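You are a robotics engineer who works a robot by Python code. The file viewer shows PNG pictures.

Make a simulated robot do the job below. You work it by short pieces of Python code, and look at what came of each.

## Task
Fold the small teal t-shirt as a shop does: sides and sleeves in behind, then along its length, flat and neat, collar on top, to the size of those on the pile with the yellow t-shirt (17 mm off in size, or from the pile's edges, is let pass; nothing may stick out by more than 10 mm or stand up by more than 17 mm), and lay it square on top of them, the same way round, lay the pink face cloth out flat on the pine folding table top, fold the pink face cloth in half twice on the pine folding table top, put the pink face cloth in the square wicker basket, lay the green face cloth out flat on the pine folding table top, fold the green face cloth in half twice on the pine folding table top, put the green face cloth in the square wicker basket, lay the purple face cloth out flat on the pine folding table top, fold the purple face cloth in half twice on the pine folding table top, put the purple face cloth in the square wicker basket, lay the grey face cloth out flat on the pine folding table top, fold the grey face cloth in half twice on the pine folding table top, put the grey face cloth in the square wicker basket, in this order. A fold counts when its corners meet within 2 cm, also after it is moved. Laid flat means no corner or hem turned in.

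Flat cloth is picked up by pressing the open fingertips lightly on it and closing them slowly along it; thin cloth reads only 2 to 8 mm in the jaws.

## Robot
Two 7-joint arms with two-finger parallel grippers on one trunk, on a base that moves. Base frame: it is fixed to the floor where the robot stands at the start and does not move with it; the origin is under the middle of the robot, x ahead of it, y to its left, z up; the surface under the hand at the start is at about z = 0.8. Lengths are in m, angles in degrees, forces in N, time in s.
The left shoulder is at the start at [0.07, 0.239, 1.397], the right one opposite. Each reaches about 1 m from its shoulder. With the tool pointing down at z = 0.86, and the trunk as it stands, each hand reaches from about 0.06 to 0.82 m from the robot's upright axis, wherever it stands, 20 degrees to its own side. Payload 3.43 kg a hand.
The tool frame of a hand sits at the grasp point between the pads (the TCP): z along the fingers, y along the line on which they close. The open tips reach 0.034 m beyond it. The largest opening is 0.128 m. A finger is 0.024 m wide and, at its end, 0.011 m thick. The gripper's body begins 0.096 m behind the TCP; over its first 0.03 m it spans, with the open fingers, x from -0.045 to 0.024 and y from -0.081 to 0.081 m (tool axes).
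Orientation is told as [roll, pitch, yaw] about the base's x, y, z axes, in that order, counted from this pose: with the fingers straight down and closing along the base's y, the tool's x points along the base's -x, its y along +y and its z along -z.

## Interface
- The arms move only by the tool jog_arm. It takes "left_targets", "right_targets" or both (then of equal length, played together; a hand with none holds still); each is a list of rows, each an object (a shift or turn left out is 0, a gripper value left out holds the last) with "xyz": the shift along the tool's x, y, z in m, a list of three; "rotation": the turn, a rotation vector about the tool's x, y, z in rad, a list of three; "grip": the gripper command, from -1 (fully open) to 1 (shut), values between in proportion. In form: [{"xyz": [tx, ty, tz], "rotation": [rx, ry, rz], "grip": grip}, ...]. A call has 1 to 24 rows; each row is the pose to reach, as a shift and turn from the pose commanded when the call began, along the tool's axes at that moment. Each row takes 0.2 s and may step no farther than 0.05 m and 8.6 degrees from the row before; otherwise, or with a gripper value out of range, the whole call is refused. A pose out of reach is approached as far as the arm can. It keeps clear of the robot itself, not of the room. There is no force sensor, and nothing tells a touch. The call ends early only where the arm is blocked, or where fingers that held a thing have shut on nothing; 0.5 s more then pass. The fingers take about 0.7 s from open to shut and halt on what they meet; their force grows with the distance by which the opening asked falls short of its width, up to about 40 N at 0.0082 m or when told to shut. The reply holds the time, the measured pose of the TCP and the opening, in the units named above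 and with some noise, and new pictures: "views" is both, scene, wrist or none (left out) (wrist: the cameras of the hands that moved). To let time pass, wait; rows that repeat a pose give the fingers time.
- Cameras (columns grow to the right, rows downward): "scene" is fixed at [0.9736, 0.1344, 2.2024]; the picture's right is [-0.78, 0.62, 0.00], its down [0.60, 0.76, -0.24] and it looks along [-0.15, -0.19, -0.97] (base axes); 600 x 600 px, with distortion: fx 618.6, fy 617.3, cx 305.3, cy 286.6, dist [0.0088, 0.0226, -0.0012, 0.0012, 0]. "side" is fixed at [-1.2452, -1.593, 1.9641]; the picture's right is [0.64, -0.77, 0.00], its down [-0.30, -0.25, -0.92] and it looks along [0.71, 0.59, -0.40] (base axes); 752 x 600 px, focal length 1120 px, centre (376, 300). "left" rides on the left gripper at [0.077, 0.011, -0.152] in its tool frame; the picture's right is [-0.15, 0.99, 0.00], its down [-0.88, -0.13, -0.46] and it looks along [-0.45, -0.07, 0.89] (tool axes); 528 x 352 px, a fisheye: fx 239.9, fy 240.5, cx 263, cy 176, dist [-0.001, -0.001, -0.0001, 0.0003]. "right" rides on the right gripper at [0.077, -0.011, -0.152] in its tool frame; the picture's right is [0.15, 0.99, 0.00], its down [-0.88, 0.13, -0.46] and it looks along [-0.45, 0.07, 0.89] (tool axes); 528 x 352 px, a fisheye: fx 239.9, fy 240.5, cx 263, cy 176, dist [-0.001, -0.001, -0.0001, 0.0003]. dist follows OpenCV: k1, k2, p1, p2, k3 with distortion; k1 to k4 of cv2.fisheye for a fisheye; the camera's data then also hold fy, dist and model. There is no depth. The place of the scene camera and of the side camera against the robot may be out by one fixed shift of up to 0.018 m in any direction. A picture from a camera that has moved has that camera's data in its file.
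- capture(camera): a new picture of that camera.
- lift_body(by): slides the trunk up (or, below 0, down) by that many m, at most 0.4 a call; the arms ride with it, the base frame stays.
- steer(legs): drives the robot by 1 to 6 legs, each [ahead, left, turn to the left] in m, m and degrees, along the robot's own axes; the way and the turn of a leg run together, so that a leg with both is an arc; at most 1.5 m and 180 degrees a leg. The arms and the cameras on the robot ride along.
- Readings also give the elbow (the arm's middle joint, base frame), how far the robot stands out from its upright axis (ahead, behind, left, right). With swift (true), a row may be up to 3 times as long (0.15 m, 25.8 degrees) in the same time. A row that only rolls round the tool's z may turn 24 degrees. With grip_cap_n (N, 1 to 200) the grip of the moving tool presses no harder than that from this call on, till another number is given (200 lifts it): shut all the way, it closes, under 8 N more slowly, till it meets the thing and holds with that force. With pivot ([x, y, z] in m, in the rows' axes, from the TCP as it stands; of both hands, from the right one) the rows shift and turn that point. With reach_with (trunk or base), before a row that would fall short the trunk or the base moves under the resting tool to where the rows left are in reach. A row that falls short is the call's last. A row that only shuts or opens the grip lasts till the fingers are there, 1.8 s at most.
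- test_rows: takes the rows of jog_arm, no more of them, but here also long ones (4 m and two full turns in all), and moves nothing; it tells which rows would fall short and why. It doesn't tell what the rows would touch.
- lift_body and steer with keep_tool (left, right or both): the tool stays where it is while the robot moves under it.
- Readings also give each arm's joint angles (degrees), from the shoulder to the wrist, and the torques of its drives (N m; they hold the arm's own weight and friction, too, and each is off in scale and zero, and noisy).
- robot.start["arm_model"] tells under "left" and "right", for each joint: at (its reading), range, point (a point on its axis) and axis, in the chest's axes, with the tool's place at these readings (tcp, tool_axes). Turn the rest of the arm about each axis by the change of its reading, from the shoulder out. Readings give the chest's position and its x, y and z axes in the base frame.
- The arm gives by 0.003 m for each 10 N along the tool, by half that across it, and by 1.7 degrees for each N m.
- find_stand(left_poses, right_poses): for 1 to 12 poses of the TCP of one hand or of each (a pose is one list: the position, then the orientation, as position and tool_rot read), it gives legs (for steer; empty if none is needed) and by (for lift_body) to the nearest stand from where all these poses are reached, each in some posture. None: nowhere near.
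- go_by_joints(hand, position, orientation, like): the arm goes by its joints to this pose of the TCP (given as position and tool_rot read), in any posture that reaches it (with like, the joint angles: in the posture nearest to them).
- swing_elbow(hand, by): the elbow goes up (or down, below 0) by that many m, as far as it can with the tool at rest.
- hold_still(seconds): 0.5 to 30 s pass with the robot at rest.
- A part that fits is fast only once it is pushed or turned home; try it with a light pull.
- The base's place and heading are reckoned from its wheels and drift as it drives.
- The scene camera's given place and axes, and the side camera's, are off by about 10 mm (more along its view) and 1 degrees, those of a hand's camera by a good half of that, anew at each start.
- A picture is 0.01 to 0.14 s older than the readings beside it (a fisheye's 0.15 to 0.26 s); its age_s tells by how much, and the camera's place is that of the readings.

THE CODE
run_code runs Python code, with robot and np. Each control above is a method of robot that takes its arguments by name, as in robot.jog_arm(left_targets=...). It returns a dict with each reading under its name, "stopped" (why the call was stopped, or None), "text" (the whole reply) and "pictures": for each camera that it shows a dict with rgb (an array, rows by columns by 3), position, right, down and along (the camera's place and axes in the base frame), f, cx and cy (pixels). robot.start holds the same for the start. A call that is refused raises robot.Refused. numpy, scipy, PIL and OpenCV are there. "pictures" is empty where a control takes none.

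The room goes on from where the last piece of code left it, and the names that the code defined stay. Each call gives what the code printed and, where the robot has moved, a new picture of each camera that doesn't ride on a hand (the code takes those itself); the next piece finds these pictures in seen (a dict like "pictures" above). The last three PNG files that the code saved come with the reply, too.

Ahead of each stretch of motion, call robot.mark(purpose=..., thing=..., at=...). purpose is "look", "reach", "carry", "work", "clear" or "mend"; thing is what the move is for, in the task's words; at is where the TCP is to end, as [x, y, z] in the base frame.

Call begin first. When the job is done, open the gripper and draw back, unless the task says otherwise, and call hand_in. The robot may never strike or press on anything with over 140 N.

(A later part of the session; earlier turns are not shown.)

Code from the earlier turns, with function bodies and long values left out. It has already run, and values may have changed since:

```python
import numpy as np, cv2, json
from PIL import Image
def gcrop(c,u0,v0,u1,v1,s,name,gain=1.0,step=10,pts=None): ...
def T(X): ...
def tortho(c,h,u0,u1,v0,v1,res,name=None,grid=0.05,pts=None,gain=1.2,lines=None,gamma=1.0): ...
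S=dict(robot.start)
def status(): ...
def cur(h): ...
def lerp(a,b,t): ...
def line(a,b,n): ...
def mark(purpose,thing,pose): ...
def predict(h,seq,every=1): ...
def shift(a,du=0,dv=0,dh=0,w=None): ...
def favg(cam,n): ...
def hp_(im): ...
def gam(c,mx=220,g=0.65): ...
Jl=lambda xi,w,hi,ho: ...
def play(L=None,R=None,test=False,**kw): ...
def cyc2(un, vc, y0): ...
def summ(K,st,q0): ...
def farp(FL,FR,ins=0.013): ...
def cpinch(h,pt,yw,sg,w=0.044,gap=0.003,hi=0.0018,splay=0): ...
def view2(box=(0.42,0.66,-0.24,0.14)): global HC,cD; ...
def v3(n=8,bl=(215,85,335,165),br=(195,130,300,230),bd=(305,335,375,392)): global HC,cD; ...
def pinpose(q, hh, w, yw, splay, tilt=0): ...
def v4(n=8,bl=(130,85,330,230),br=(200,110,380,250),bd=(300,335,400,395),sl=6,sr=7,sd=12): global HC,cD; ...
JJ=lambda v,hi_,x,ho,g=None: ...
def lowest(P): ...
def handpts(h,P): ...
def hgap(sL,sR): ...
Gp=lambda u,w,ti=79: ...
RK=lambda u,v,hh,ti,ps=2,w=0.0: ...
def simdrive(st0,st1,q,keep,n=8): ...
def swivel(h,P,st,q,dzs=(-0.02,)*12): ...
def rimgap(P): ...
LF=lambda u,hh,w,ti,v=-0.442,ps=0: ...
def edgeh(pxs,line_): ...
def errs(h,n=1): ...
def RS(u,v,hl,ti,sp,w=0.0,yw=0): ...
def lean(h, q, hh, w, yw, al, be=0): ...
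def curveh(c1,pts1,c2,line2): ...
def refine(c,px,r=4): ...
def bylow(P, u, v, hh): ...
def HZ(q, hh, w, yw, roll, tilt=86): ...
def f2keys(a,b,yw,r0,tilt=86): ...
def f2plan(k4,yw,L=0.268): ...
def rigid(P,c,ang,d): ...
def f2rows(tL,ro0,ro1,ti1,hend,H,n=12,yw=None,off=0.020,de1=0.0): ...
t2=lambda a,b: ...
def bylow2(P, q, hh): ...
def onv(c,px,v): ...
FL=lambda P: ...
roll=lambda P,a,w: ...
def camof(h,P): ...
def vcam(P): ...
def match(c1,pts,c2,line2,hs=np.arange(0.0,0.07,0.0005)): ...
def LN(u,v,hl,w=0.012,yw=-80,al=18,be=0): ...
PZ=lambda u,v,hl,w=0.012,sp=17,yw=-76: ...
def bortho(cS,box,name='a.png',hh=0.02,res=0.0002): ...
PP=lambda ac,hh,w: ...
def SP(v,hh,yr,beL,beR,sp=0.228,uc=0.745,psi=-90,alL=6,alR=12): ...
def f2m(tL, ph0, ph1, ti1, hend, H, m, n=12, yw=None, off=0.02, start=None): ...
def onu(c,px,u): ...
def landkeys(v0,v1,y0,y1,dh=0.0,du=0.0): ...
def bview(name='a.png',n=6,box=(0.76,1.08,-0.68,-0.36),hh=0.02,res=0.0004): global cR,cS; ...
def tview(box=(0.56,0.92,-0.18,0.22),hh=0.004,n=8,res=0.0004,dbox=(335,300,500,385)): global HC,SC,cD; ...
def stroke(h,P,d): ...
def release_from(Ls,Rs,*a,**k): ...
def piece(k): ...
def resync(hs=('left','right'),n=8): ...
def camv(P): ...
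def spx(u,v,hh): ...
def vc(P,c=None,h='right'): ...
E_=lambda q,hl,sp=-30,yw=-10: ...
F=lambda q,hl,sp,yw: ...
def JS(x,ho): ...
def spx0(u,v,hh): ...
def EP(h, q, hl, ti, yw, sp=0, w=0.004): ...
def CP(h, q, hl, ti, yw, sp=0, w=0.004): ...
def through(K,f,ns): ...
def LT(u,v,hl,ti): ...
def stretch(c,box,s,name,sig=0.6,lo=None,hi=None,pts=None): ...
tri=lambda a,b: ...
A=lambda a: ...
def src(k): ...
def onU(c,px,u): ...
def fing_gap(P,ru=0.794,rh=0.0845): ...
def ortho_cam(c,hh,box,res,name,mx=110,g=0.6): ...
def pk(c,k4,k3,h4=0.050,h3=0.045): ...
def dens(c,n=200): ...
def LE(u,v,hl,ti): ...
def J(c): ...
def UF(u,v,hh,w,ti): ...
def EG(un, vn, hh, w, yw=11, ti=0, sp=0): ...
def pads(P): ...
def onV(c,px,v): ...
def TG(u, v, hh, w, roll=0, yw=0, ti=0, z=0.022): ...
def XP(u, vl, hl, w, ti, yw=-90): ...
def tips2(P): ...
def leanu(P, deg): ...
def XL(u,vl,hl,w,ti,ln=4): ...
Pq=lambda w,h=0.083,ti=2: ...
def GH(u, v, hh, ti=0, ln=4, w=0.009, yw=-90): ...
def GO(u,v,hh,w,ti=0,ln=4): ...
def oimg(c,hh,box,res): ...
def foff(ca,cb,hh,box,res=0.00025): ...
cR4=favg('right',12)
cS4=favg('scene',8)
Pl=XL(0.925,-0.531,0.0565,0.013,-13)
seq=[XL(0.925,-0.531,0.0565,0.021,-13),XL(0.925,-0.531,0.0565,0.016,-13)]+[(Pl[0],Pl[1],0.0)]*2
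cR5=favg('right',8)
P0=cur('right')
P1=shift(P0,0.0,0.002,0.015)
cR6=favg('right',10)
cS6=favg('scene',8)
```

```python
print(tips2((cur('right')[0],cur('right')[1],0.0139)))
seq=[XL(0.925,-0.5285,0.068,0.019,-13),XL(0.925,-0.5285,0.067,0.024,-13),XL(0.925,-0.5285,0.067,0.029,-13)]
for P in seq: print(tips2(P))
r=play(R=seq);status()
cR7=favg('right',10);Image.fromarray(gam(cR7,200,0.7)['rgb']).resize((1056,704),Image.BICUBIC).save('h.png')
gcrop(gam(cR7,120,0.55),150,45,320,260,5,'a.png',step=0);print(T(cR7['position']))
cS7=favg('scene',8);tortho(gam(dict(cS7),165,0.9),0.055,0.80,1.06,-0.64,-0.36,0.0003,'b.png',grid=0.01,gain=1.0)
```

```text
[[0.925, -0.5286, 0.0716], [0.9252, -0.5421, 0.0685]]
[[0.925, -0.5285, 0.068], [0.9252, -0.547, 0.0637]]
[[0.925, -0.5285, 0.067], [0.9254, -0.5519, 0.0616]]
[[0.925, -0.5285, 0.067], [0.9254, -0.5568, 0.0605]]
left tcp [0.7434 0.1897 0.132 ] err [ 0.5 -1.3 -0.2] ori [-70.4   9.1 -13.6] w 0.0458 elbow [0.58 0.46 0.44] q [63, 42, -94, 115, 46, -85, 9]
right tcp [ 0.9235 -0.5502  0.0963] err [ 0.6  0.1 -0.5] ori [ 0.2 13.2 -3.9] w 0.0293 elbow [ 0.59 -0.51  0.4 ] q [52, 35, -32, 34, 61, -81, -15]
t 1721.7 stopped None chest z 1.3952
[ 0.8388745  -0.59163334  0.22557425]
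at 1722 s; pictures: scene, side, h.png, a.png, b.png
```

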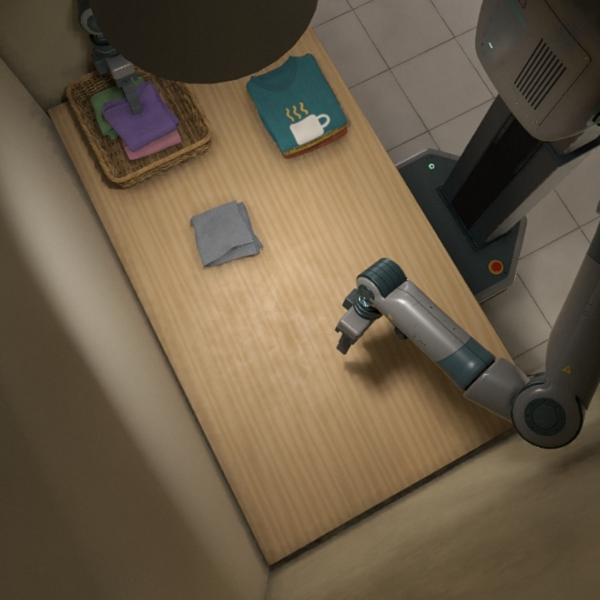

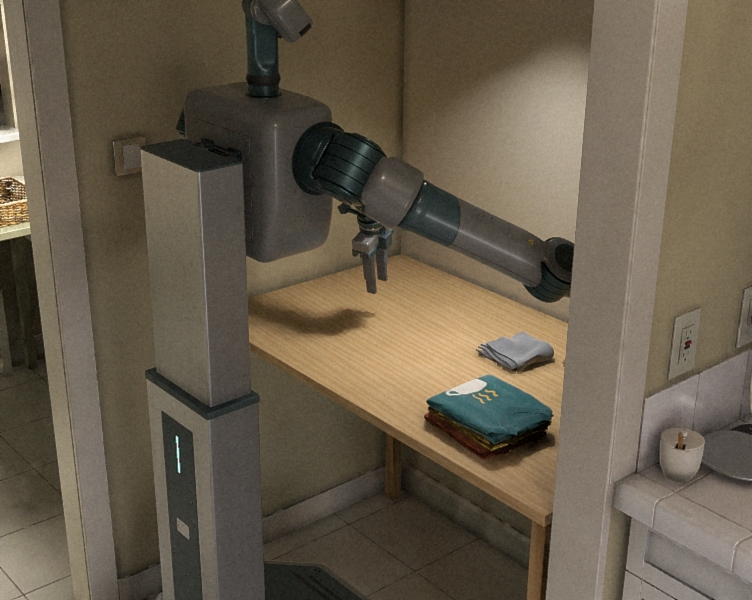

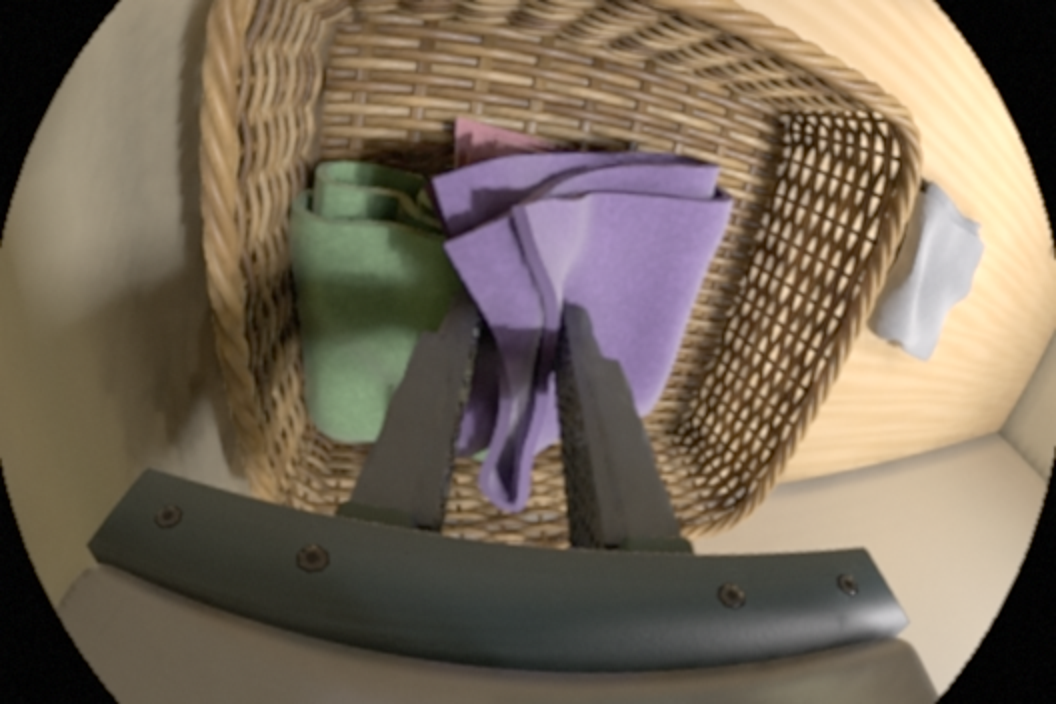

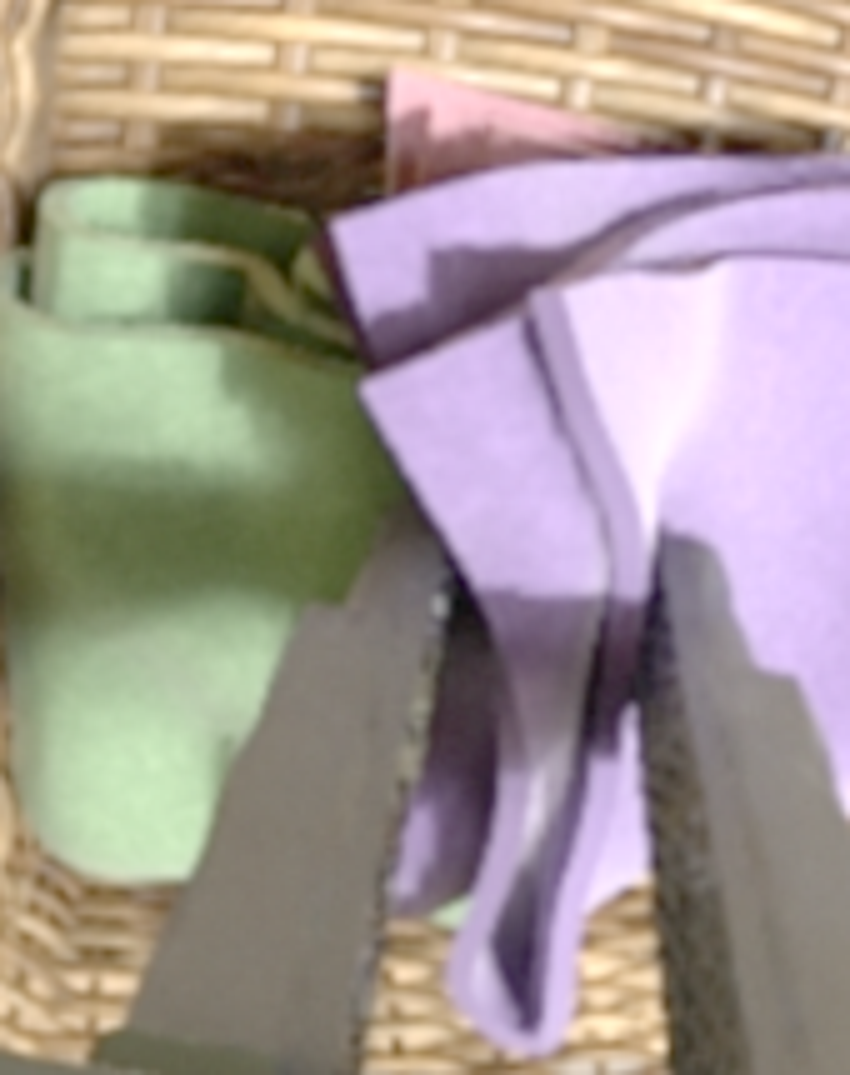

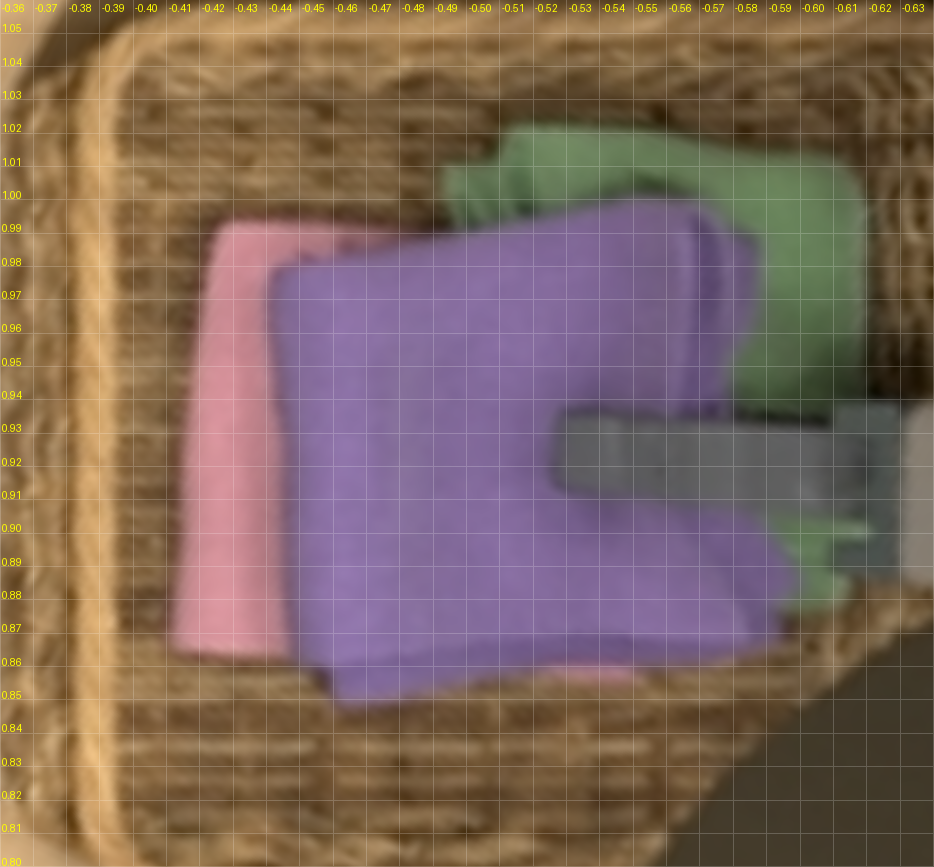

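```python
Pl=XL(0.925,-0.5285,0.0675,0.011,-13)
seq=[XL(0.925,-0.5285,0.0675,0.023,-13),XL(0.925,-0.5285,0.0675,0.017,-13)]+[(Pl[0],Pl[1],0.0)]*2
r=play(R=seq);status()
cR8=favg('right',8);gcrop(gam(cR8,120,0.55),150,45,320,260,5,'a.png',step=0)
print(S['right_width'])
```

```text
left tcp [0.7434 0.1897 0.1321] err [ 0.5 -1.3 -0.1] ori [-70.4   9.1 -13.6] w 0.0458 elbow [0.58 0.46 0.44] q [63, 42, -94, 115, 46, -85, 9]
right tcp [ 0.922  -0.5422  0.0989] err [-0.8 -0.7 -0.4] ori [ 0.2 13.  -4.2] w 0.0142 elbow [ 0.58 -0.51  0.39] q [51, 36, -32, 39, 61, -82, -12]
t 1723.1 stopped None chest z 1.3952
0.0142
at 1723 s; pictures: scene, side, a.png
```

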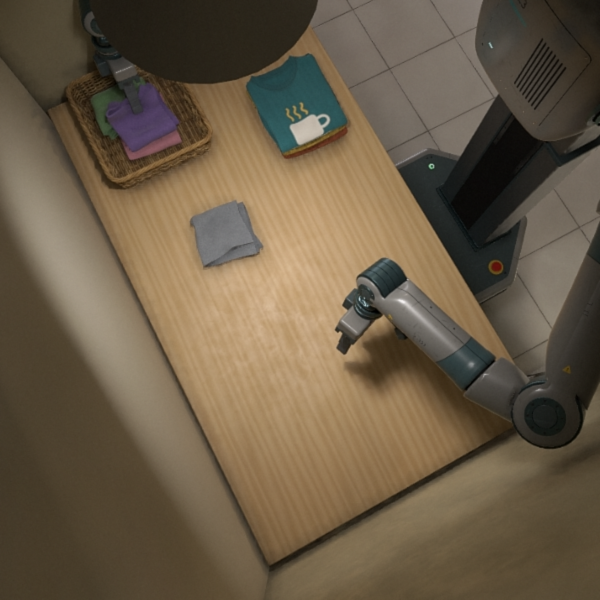

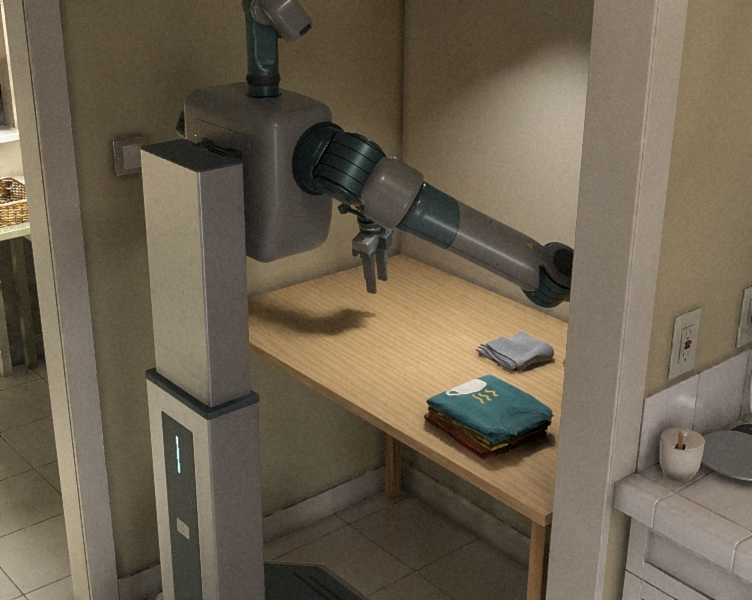

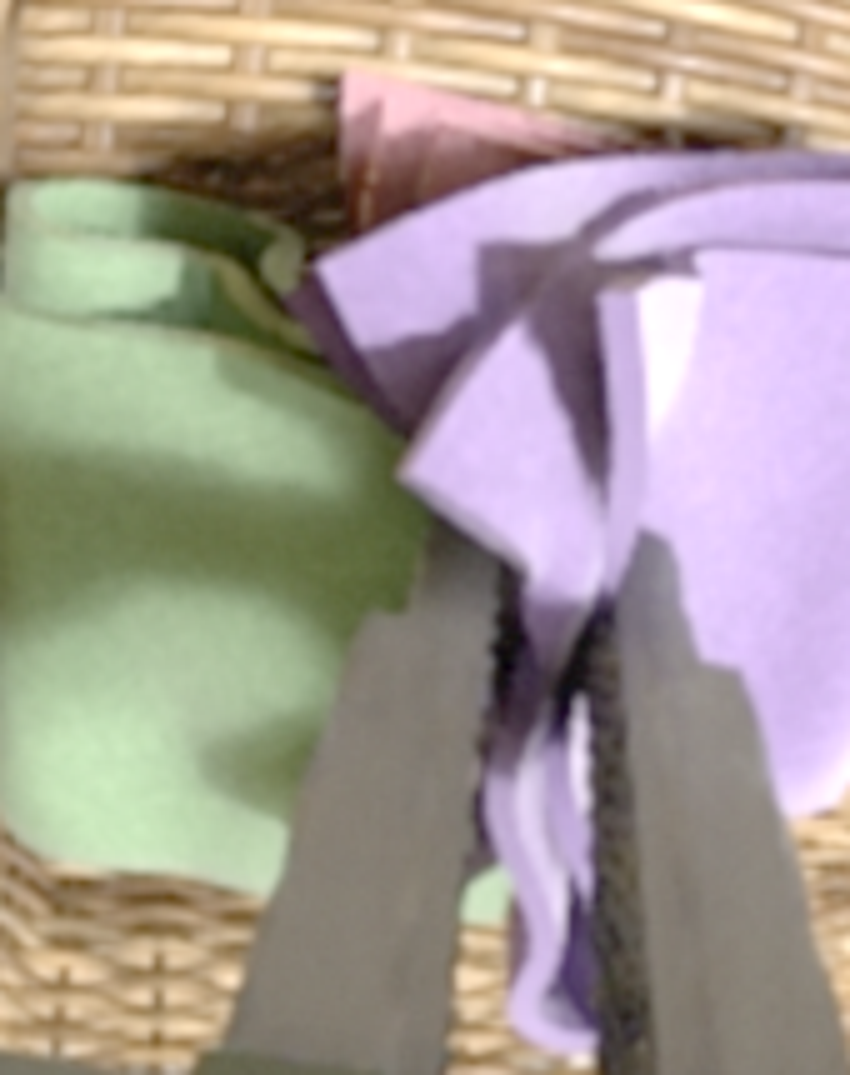

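```python
cS8=favg('scene',8)
P0=cur('right');P1=shift(P0,0.002,0.004,0.018)
r=play(R=line(P0,P1,3));status()
cR9=favg('right',10);Image.fromarray(gam(cR9,200,0.7)['rgb']).resize((1056,704),Image.BICUBIC).save('h.png')
gcrop(gam(cR9,120,0.55),150,45,320,260,5,'a.png',step=0);print(T(cR9['position']))
cS9=favg('scene',8);tortho(gam(dict(cS9),165,0.9),0.055,0.80,1.06,-0.64,-0.36,0.0003,'b.png',grid=0.01,gain=1.0)
```

```text
left tcp [0.7434 0.1896 0.1321] err [ 0.6 -1.4 -0.1] ori [-70.4   9.1 -13.6] w 0.0458 elbow [0.57 0.46 0.44] q [63, 42, -94, 115, 46, -85, 9]
right tcp [ 0.9237 -0.5377  0.117 ] err [-1.1 -0.2 -0.3] ori [ 0.3 13.  -4. ] w 0.0136 elbow [ 0.58 -0.52  0.4 ] q [51, 37, -35, 42, 63, -83, -10]
t 1724.3 stopped None chest z 1.3965
[ 0.83883752 -0.57867566  0.24616354]
at 1724 s; pictures: scene, side, h.png, a.png, b.png
```

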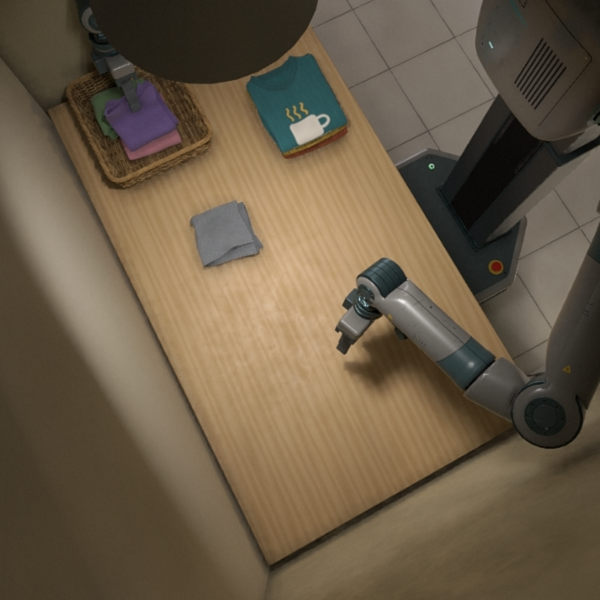

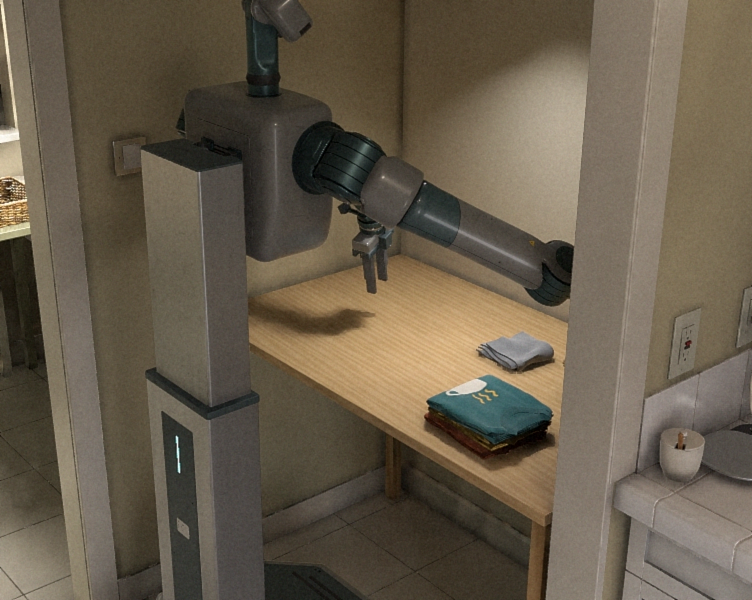

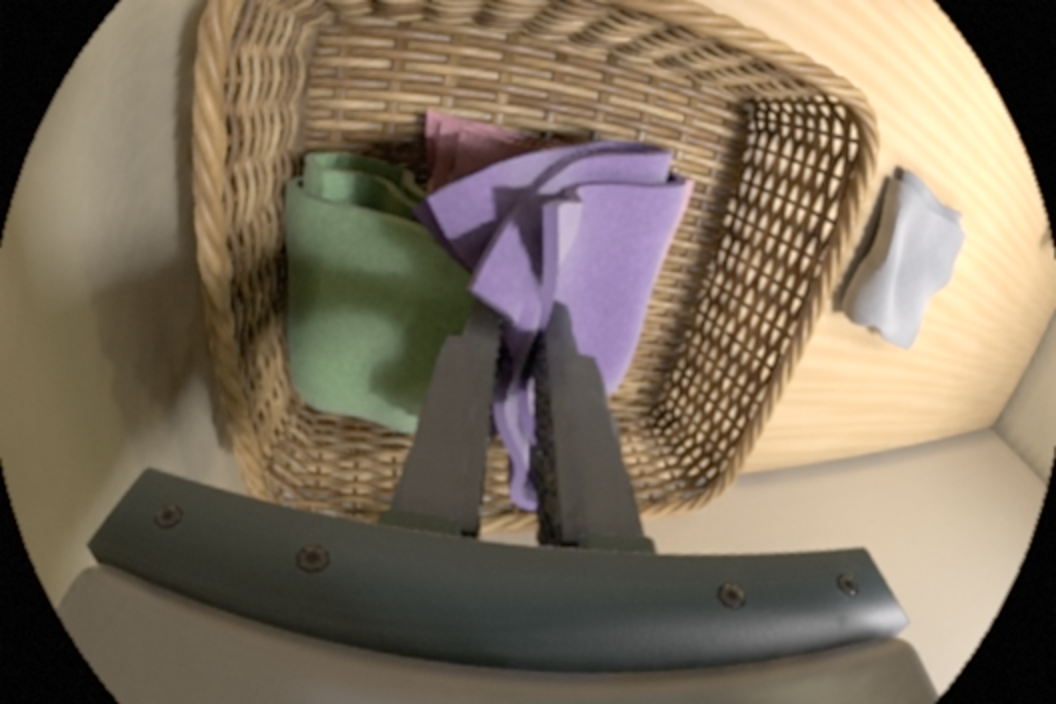

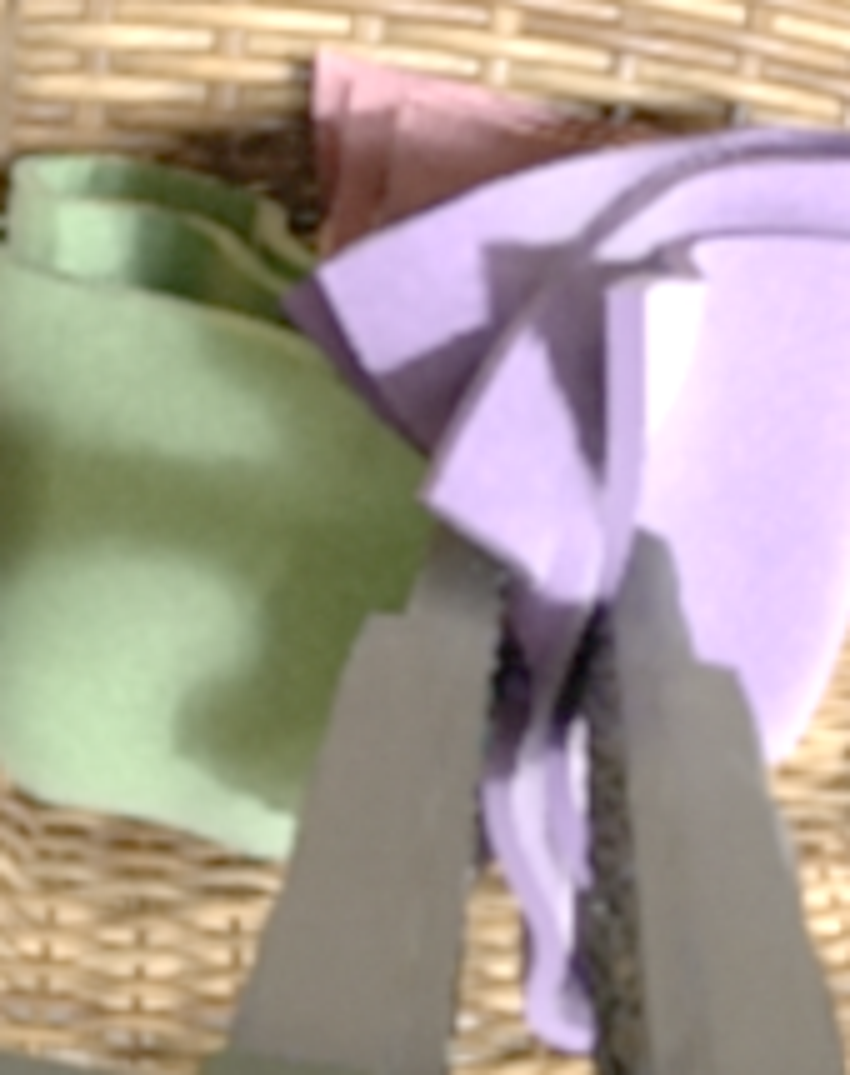

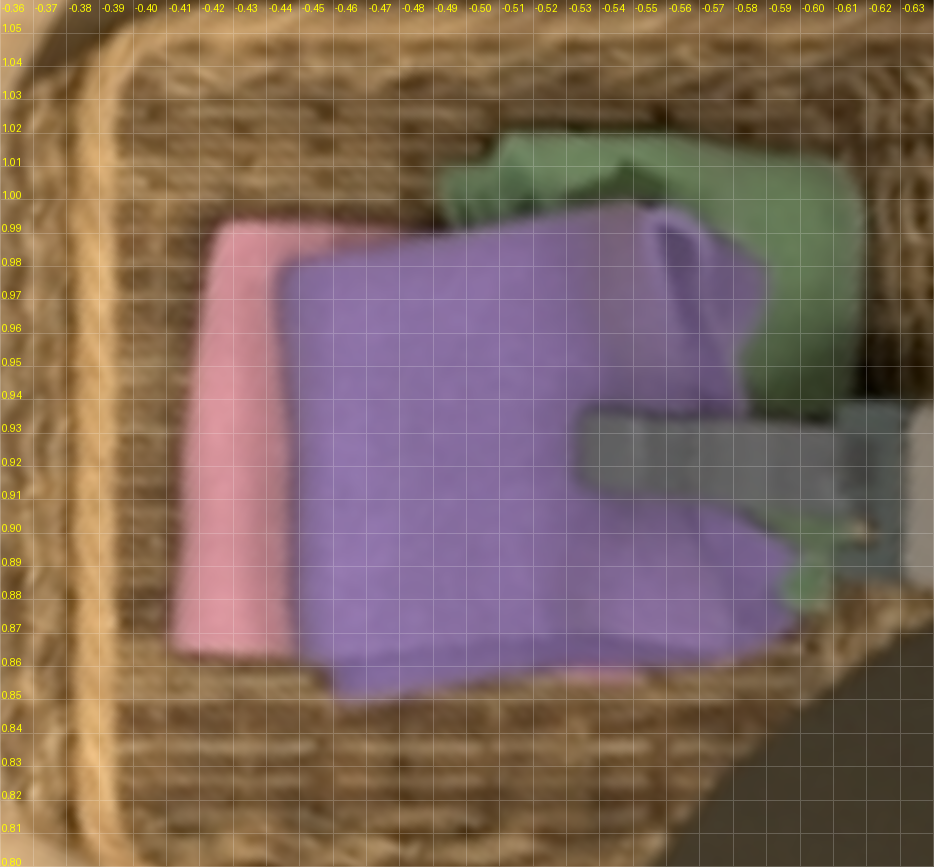

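```python
P0=cur('right');P1=shift(P0,0.008,0.001,0.0)
r=play(R=line(P0,P1,3));status()
cR10=favg('right',10);print(T(cR10['position']))
ortho_cam(cR9,0.055,(0.85,0.95,-0.64,-0.54),0.00015,'a.png',100,0.55)
ortho_cam(cR10,0.055,(0.85,0.95,-0.64,-0.54),0.00015,'c.png',100,0.55)
cS10=favg('scene',8);tortho(gam(dict(cS10),165,0.9),0.055,0.80,1.06,-0.64,-0.36,0.0003,'b.png',grid=0.01,gain=1.0)
```

```text
left tcp [0.7435 0.1896 0.132 ] err [ 0.7 -1.4 -0.2] ori [-70.4   9.1 -13.6] w 0.0458 elbow [0.57 0.46 0.44] q [63, 42, -94, 115, 46, -85, 9]
right tcp [ 0.9321 -0.5367  0.1163] err [-0.7 -0.2 -1. ] ori [ 0.3 13.  -4. ] w 0.0136 elbow [ 0.59 -0.51  0.4 ] q [53, 36, -35, 38, 62, -82, -11]
t 1725.4 stopped None chest z 1.3965
[ 0.84735125 -0.57747598  0.24555835]
at 1726 s; pictures: scene, side, a.png, c.png, b.png
```

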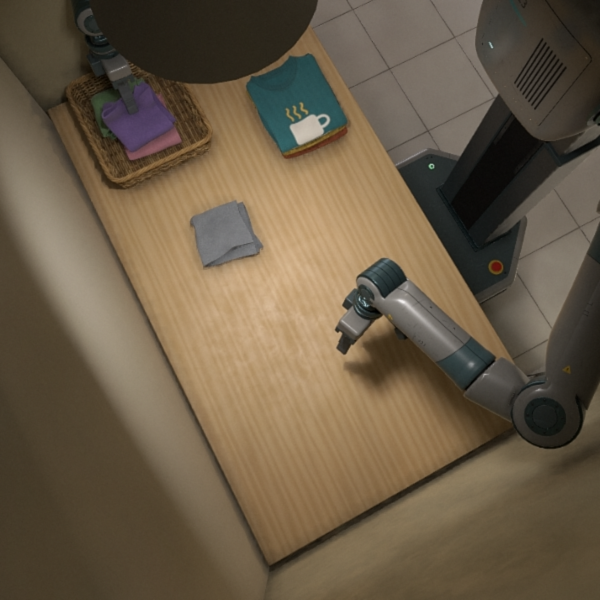

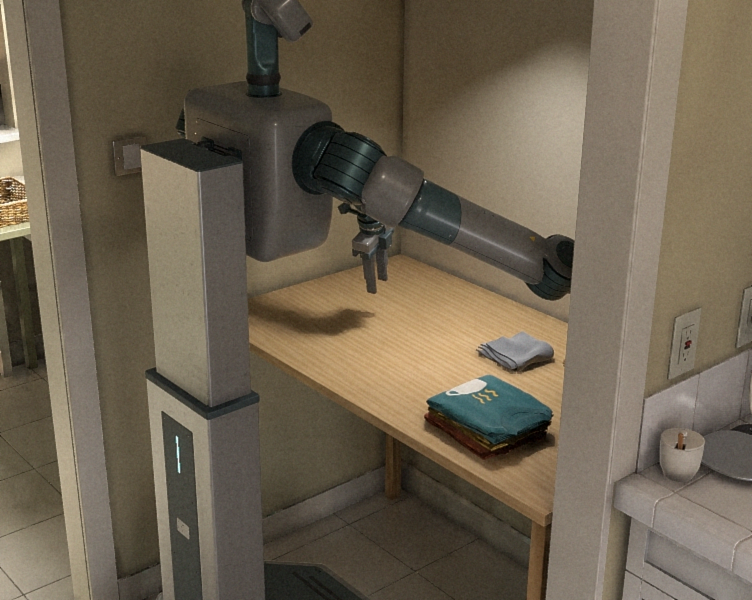

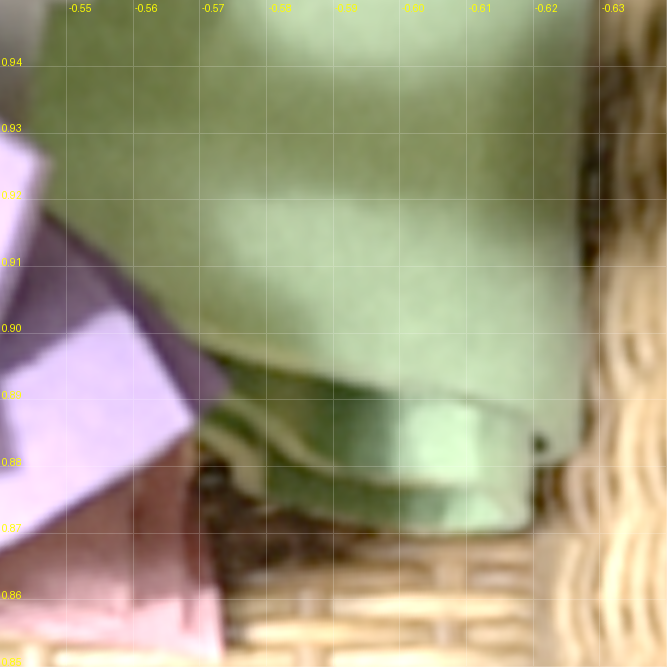

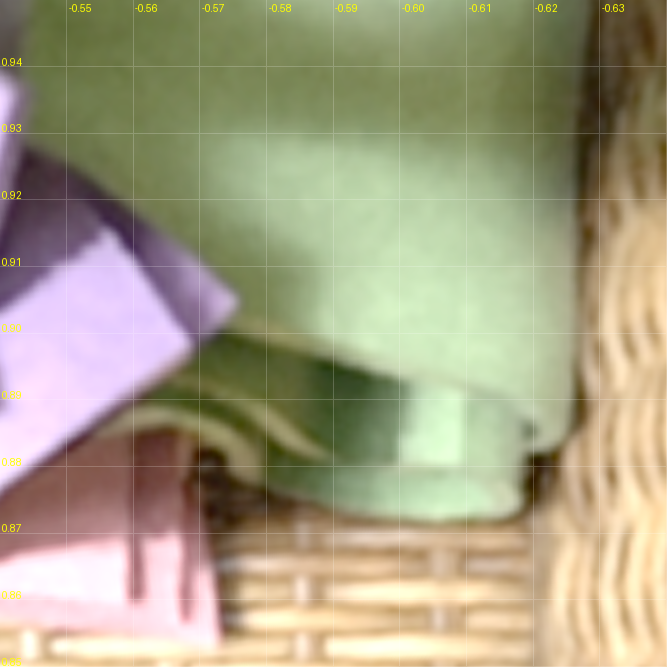

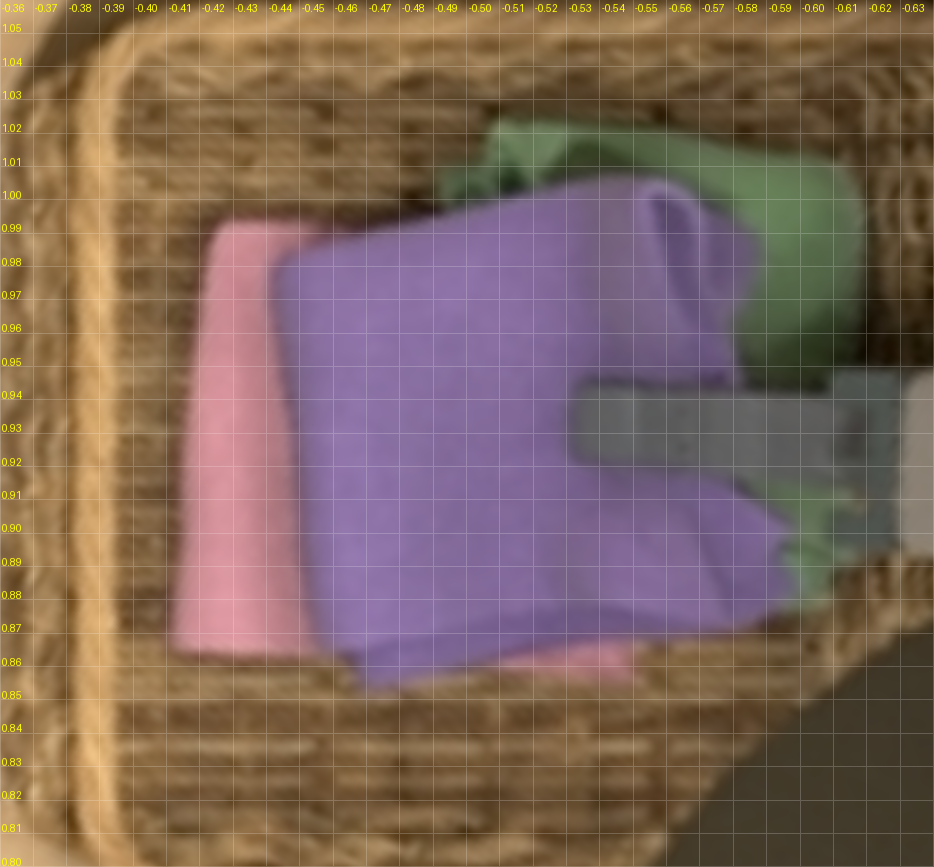

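```python
Pa=XL(0.925,-0.5265,0.082,0.0136,-13);Pb=XL(0.9245,-0.5295,0.065,0.0136,-13)
seq=[lerp(cur('right'),(Pa[0],Pa[1],0.0),0.5),(Pa[0],Pa[1],0.0),lerp((Pa[0],Pa[1],0.0),(Pb[0],Pb[1],0.0),0.5),(Pb[0],Pb[1],0.0)]
seq+=[XL(0.9245,-0.5295,0.065,0.02,-13),XL(0.9245,-0.5295,0.065,0.028,-12),XL(0.9245,-0.5295,0.066,0.036,-11),XL(0.9245,-0.5295,0.068,0.044,-10),XL(0.9245,-0.5295,0.072,0.052,-9),XL(0.9245,-0.5295,0.082,0.055,-8),XL(0.9245,-0.5285,0.097,0.055,-8)]
for P in seq: print(tips2(P),np.array([T(x) for x in handpts('right',P)])[:,1].min().round(3))
mark('clear','purple face cloth',seq[-1])
r=play(R=seq);status()
cR11=favg('right',12);Image.fromarray(gam(cR11,200,0.7)['rgb']).resize((1056,704),Image.BICUBIC).save('h.png')
ortho_cam(cR11,0.05,(0.83,1.02,-0.64,-0.47),0.00018,'a.png',140,0.6);print(T(cR11['position']))
cS11=favg('scene',8);tortho(gam(dict(cS11),165,0.9),0.055,0.80,1.06,-0.64,-0.36,0.0003,'b.png',grid=0.01,gain=1.0)
```

```text
[[0.9301, -0.531, 0.0824], [0.9301, -0.531, 0.0824]] -0.646
[[0.9251, -0.5331, 0.0805], [0.9251, -0.5331, 0.0805]] -0.648
[[0.9248, -0.5346, 0.072], [0.9248, -0.5346, 0.072]] -0.65
[[0.9246, -0.5361, 0.0635], [0.9246, -0.5361, 0.0635]] -0.651
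[[0.9245, -0.5295, 0.065], [0.9249, -0.549, 0.0605]] -0.654
[[0.9245, -0.5295, 0.065], [0.9249, -0.5569, 0.0592]] -0.656
[[0.9245, -0.5295, 0.066], [0.9249, -0.5648, 0.0591]] -0.657
[[0.9245, -0.5295, 0.068], [0.9251, -0.5728, 0.0604]] -0.659
[[0.9245, -0.5295, 0.072], [0.9251, -0.5809, 0.0639]] -0.66
[[0.9245, -0.5295, 0.082], [0.9251, -0.584, 0.0744]] -0.659
[[0.9245, -0.5285, 0.097], [0.9251, -0.583, 0.0894]] -0.658
left tcp [0.7434 0.1896 0.1321] err [ 0.6 -1.4 -0.1] ori [-70.4   9.1 -13.6] w 0.0458 elbow [0.57 0.46 0.44] q [63, 42, -94, 115, 46, -85, 9]
right tcp [ 0.9219 -0.5609  0.1267] err [-0.6 -0.5 -0.1] ori [-0.2  8.1 -3.8] w 0.0548 elbow [ 0.57 -0.53  0.4 ] q [52, 38, -36, 44, 59, -84, -7]
t 1728.3 stopped None chest z 1.3965
[ 0.83735798 -0.58951767  0.25926256]
at 1728 s; pictures: scene, side, h.png, a.png, b.png
```

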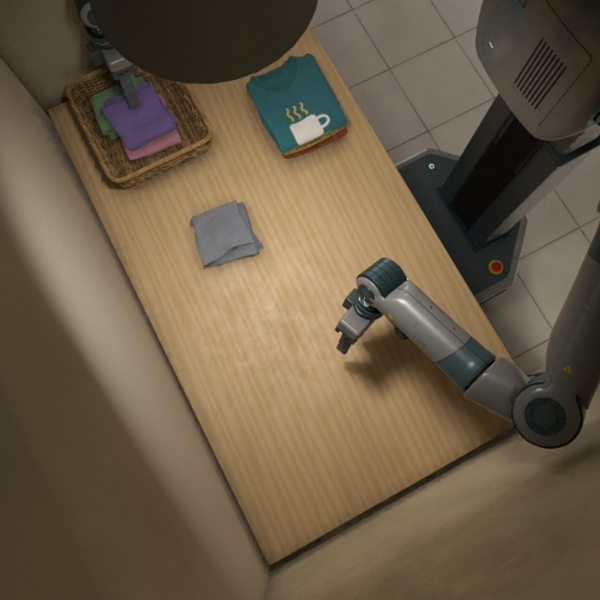

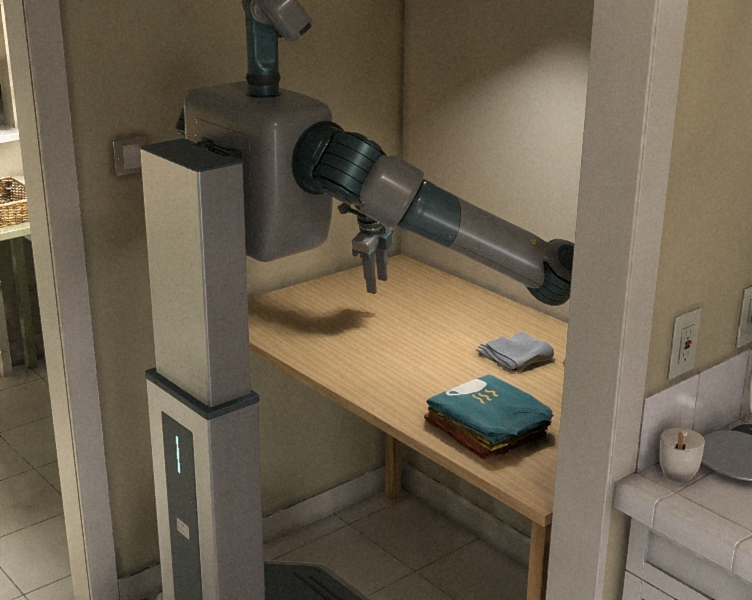

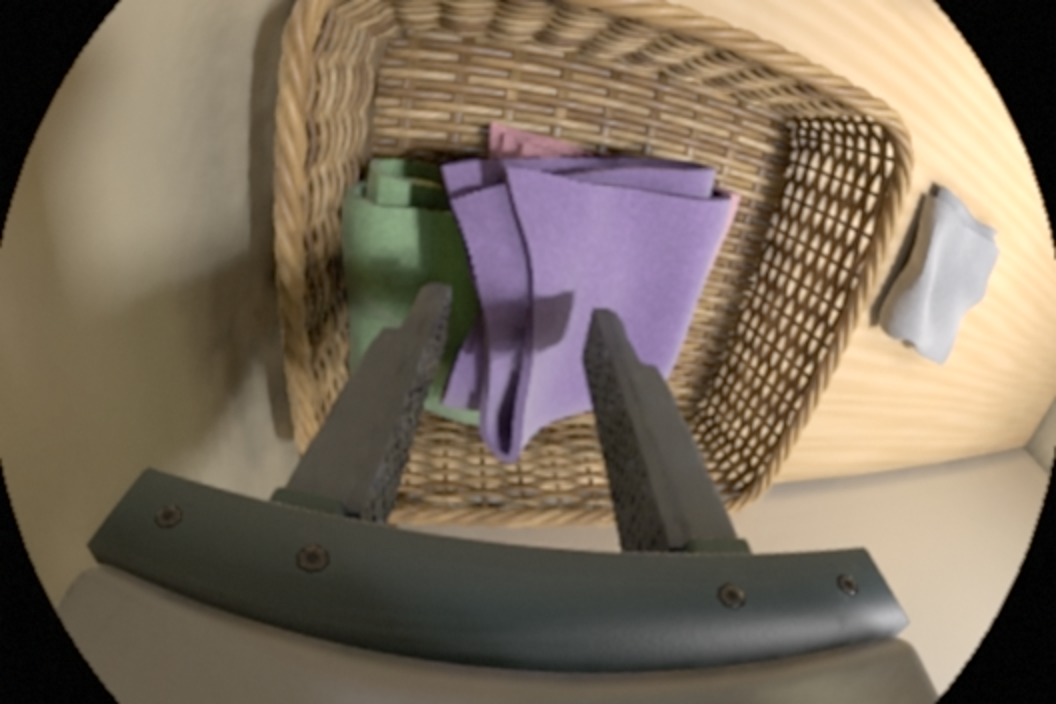

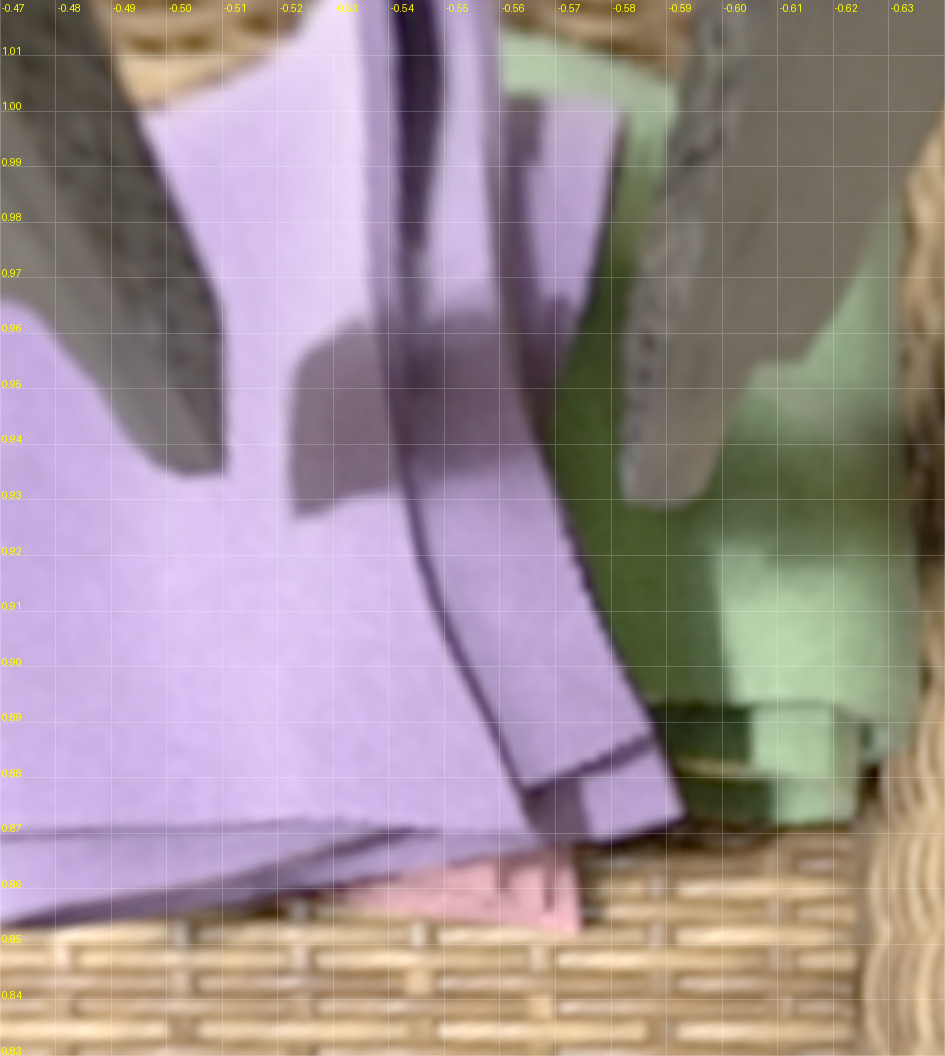

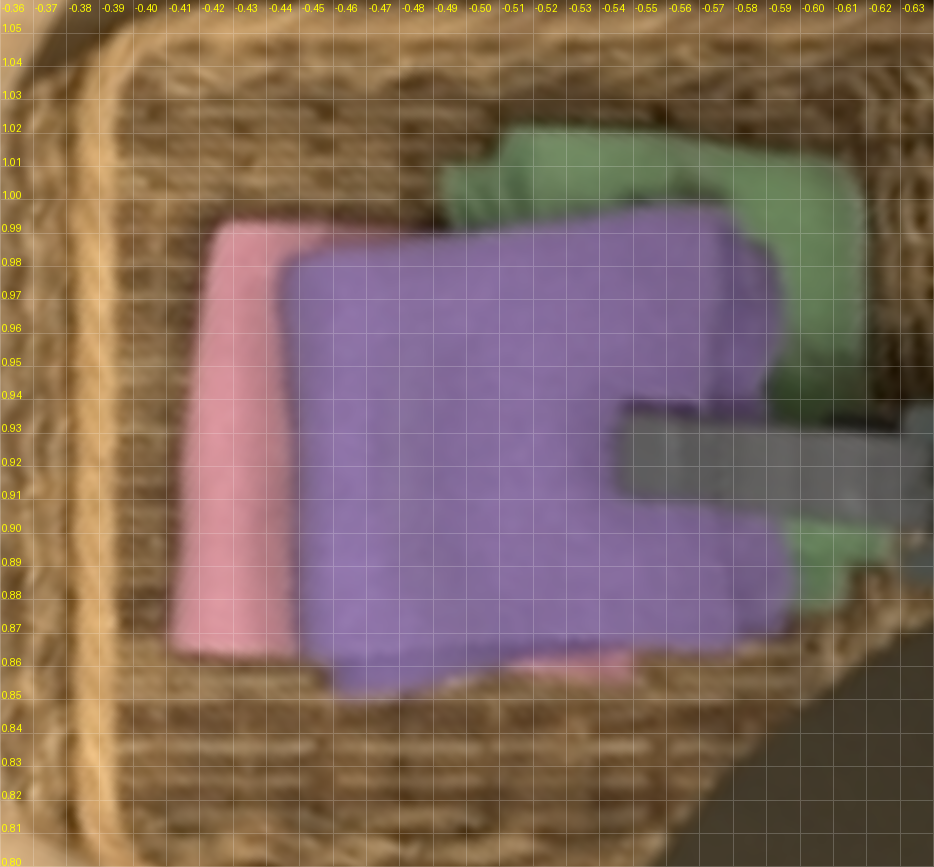

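```python
Pq=lambda w,h=0.068,ti=-2:XL(0.930,-0.522,h,w,ti)
Pl=Pq(0.008,0.069)
seq=line(cur('right'),Pq(0.058),4)+[Pq(w) for w in(0.050,0.042,0.034,0.026,0.019,0.013)]+[(Pl[0],Pl[1],0.0)]*2
print([tips2(P)[1] for P in seq[3:]]);predict('right',seq)
mark('mend','purple face cloth',Pl)
r=play(R=seq,grip_cap_n=25);status()
cR=favg('right',8);Image.fromarray(gam(cR,200,0.7)['rgb']).resize((1056,704),Image.BICUBIC).save('h.png')
```

```text
[[0.9302, -0.58, 0.066], [0.9302, -0.572, 0.0663], [0.9302, -0.564, 0.0665], [0.93, -0.556, 0.0668], [0.93, -0.548, 0.0671], [0.93, -0.541, 0.0673], [0.93, -0.535, 0.0675], [0.93, -0.526, 0.0689], [0.93, -0.526, 0.0689]]
right elbow v range -0.52 -0.51 h min 0.39 end [ 0.58 -0.51  0.39] q [50, 35, -39, 47, 53, -81, 0] res 0.0
left tcp [0.7434 0.1898 0.132 ] err [ 0.5 -1.2 -0.2] ori [-70.4   9.1 -13.6] w 0.0458 elbow [0.57 0.46 0.44] q [63, 42, -94, 115, 46, -85, 9]
right tcp [ 0.927  -0.5273  0.1024] err [-0.6 -0.2 -0.4] ori [-0.   1.8 -4. ] w 0.0145 elbow [ 0.57 -0.51  0.38] q [49, 36, -39, 50, 53, -82, 1]
t 1730.9 stopped None chest z 1.3965
at 1731 s; pictures: scene, side, h.png
```

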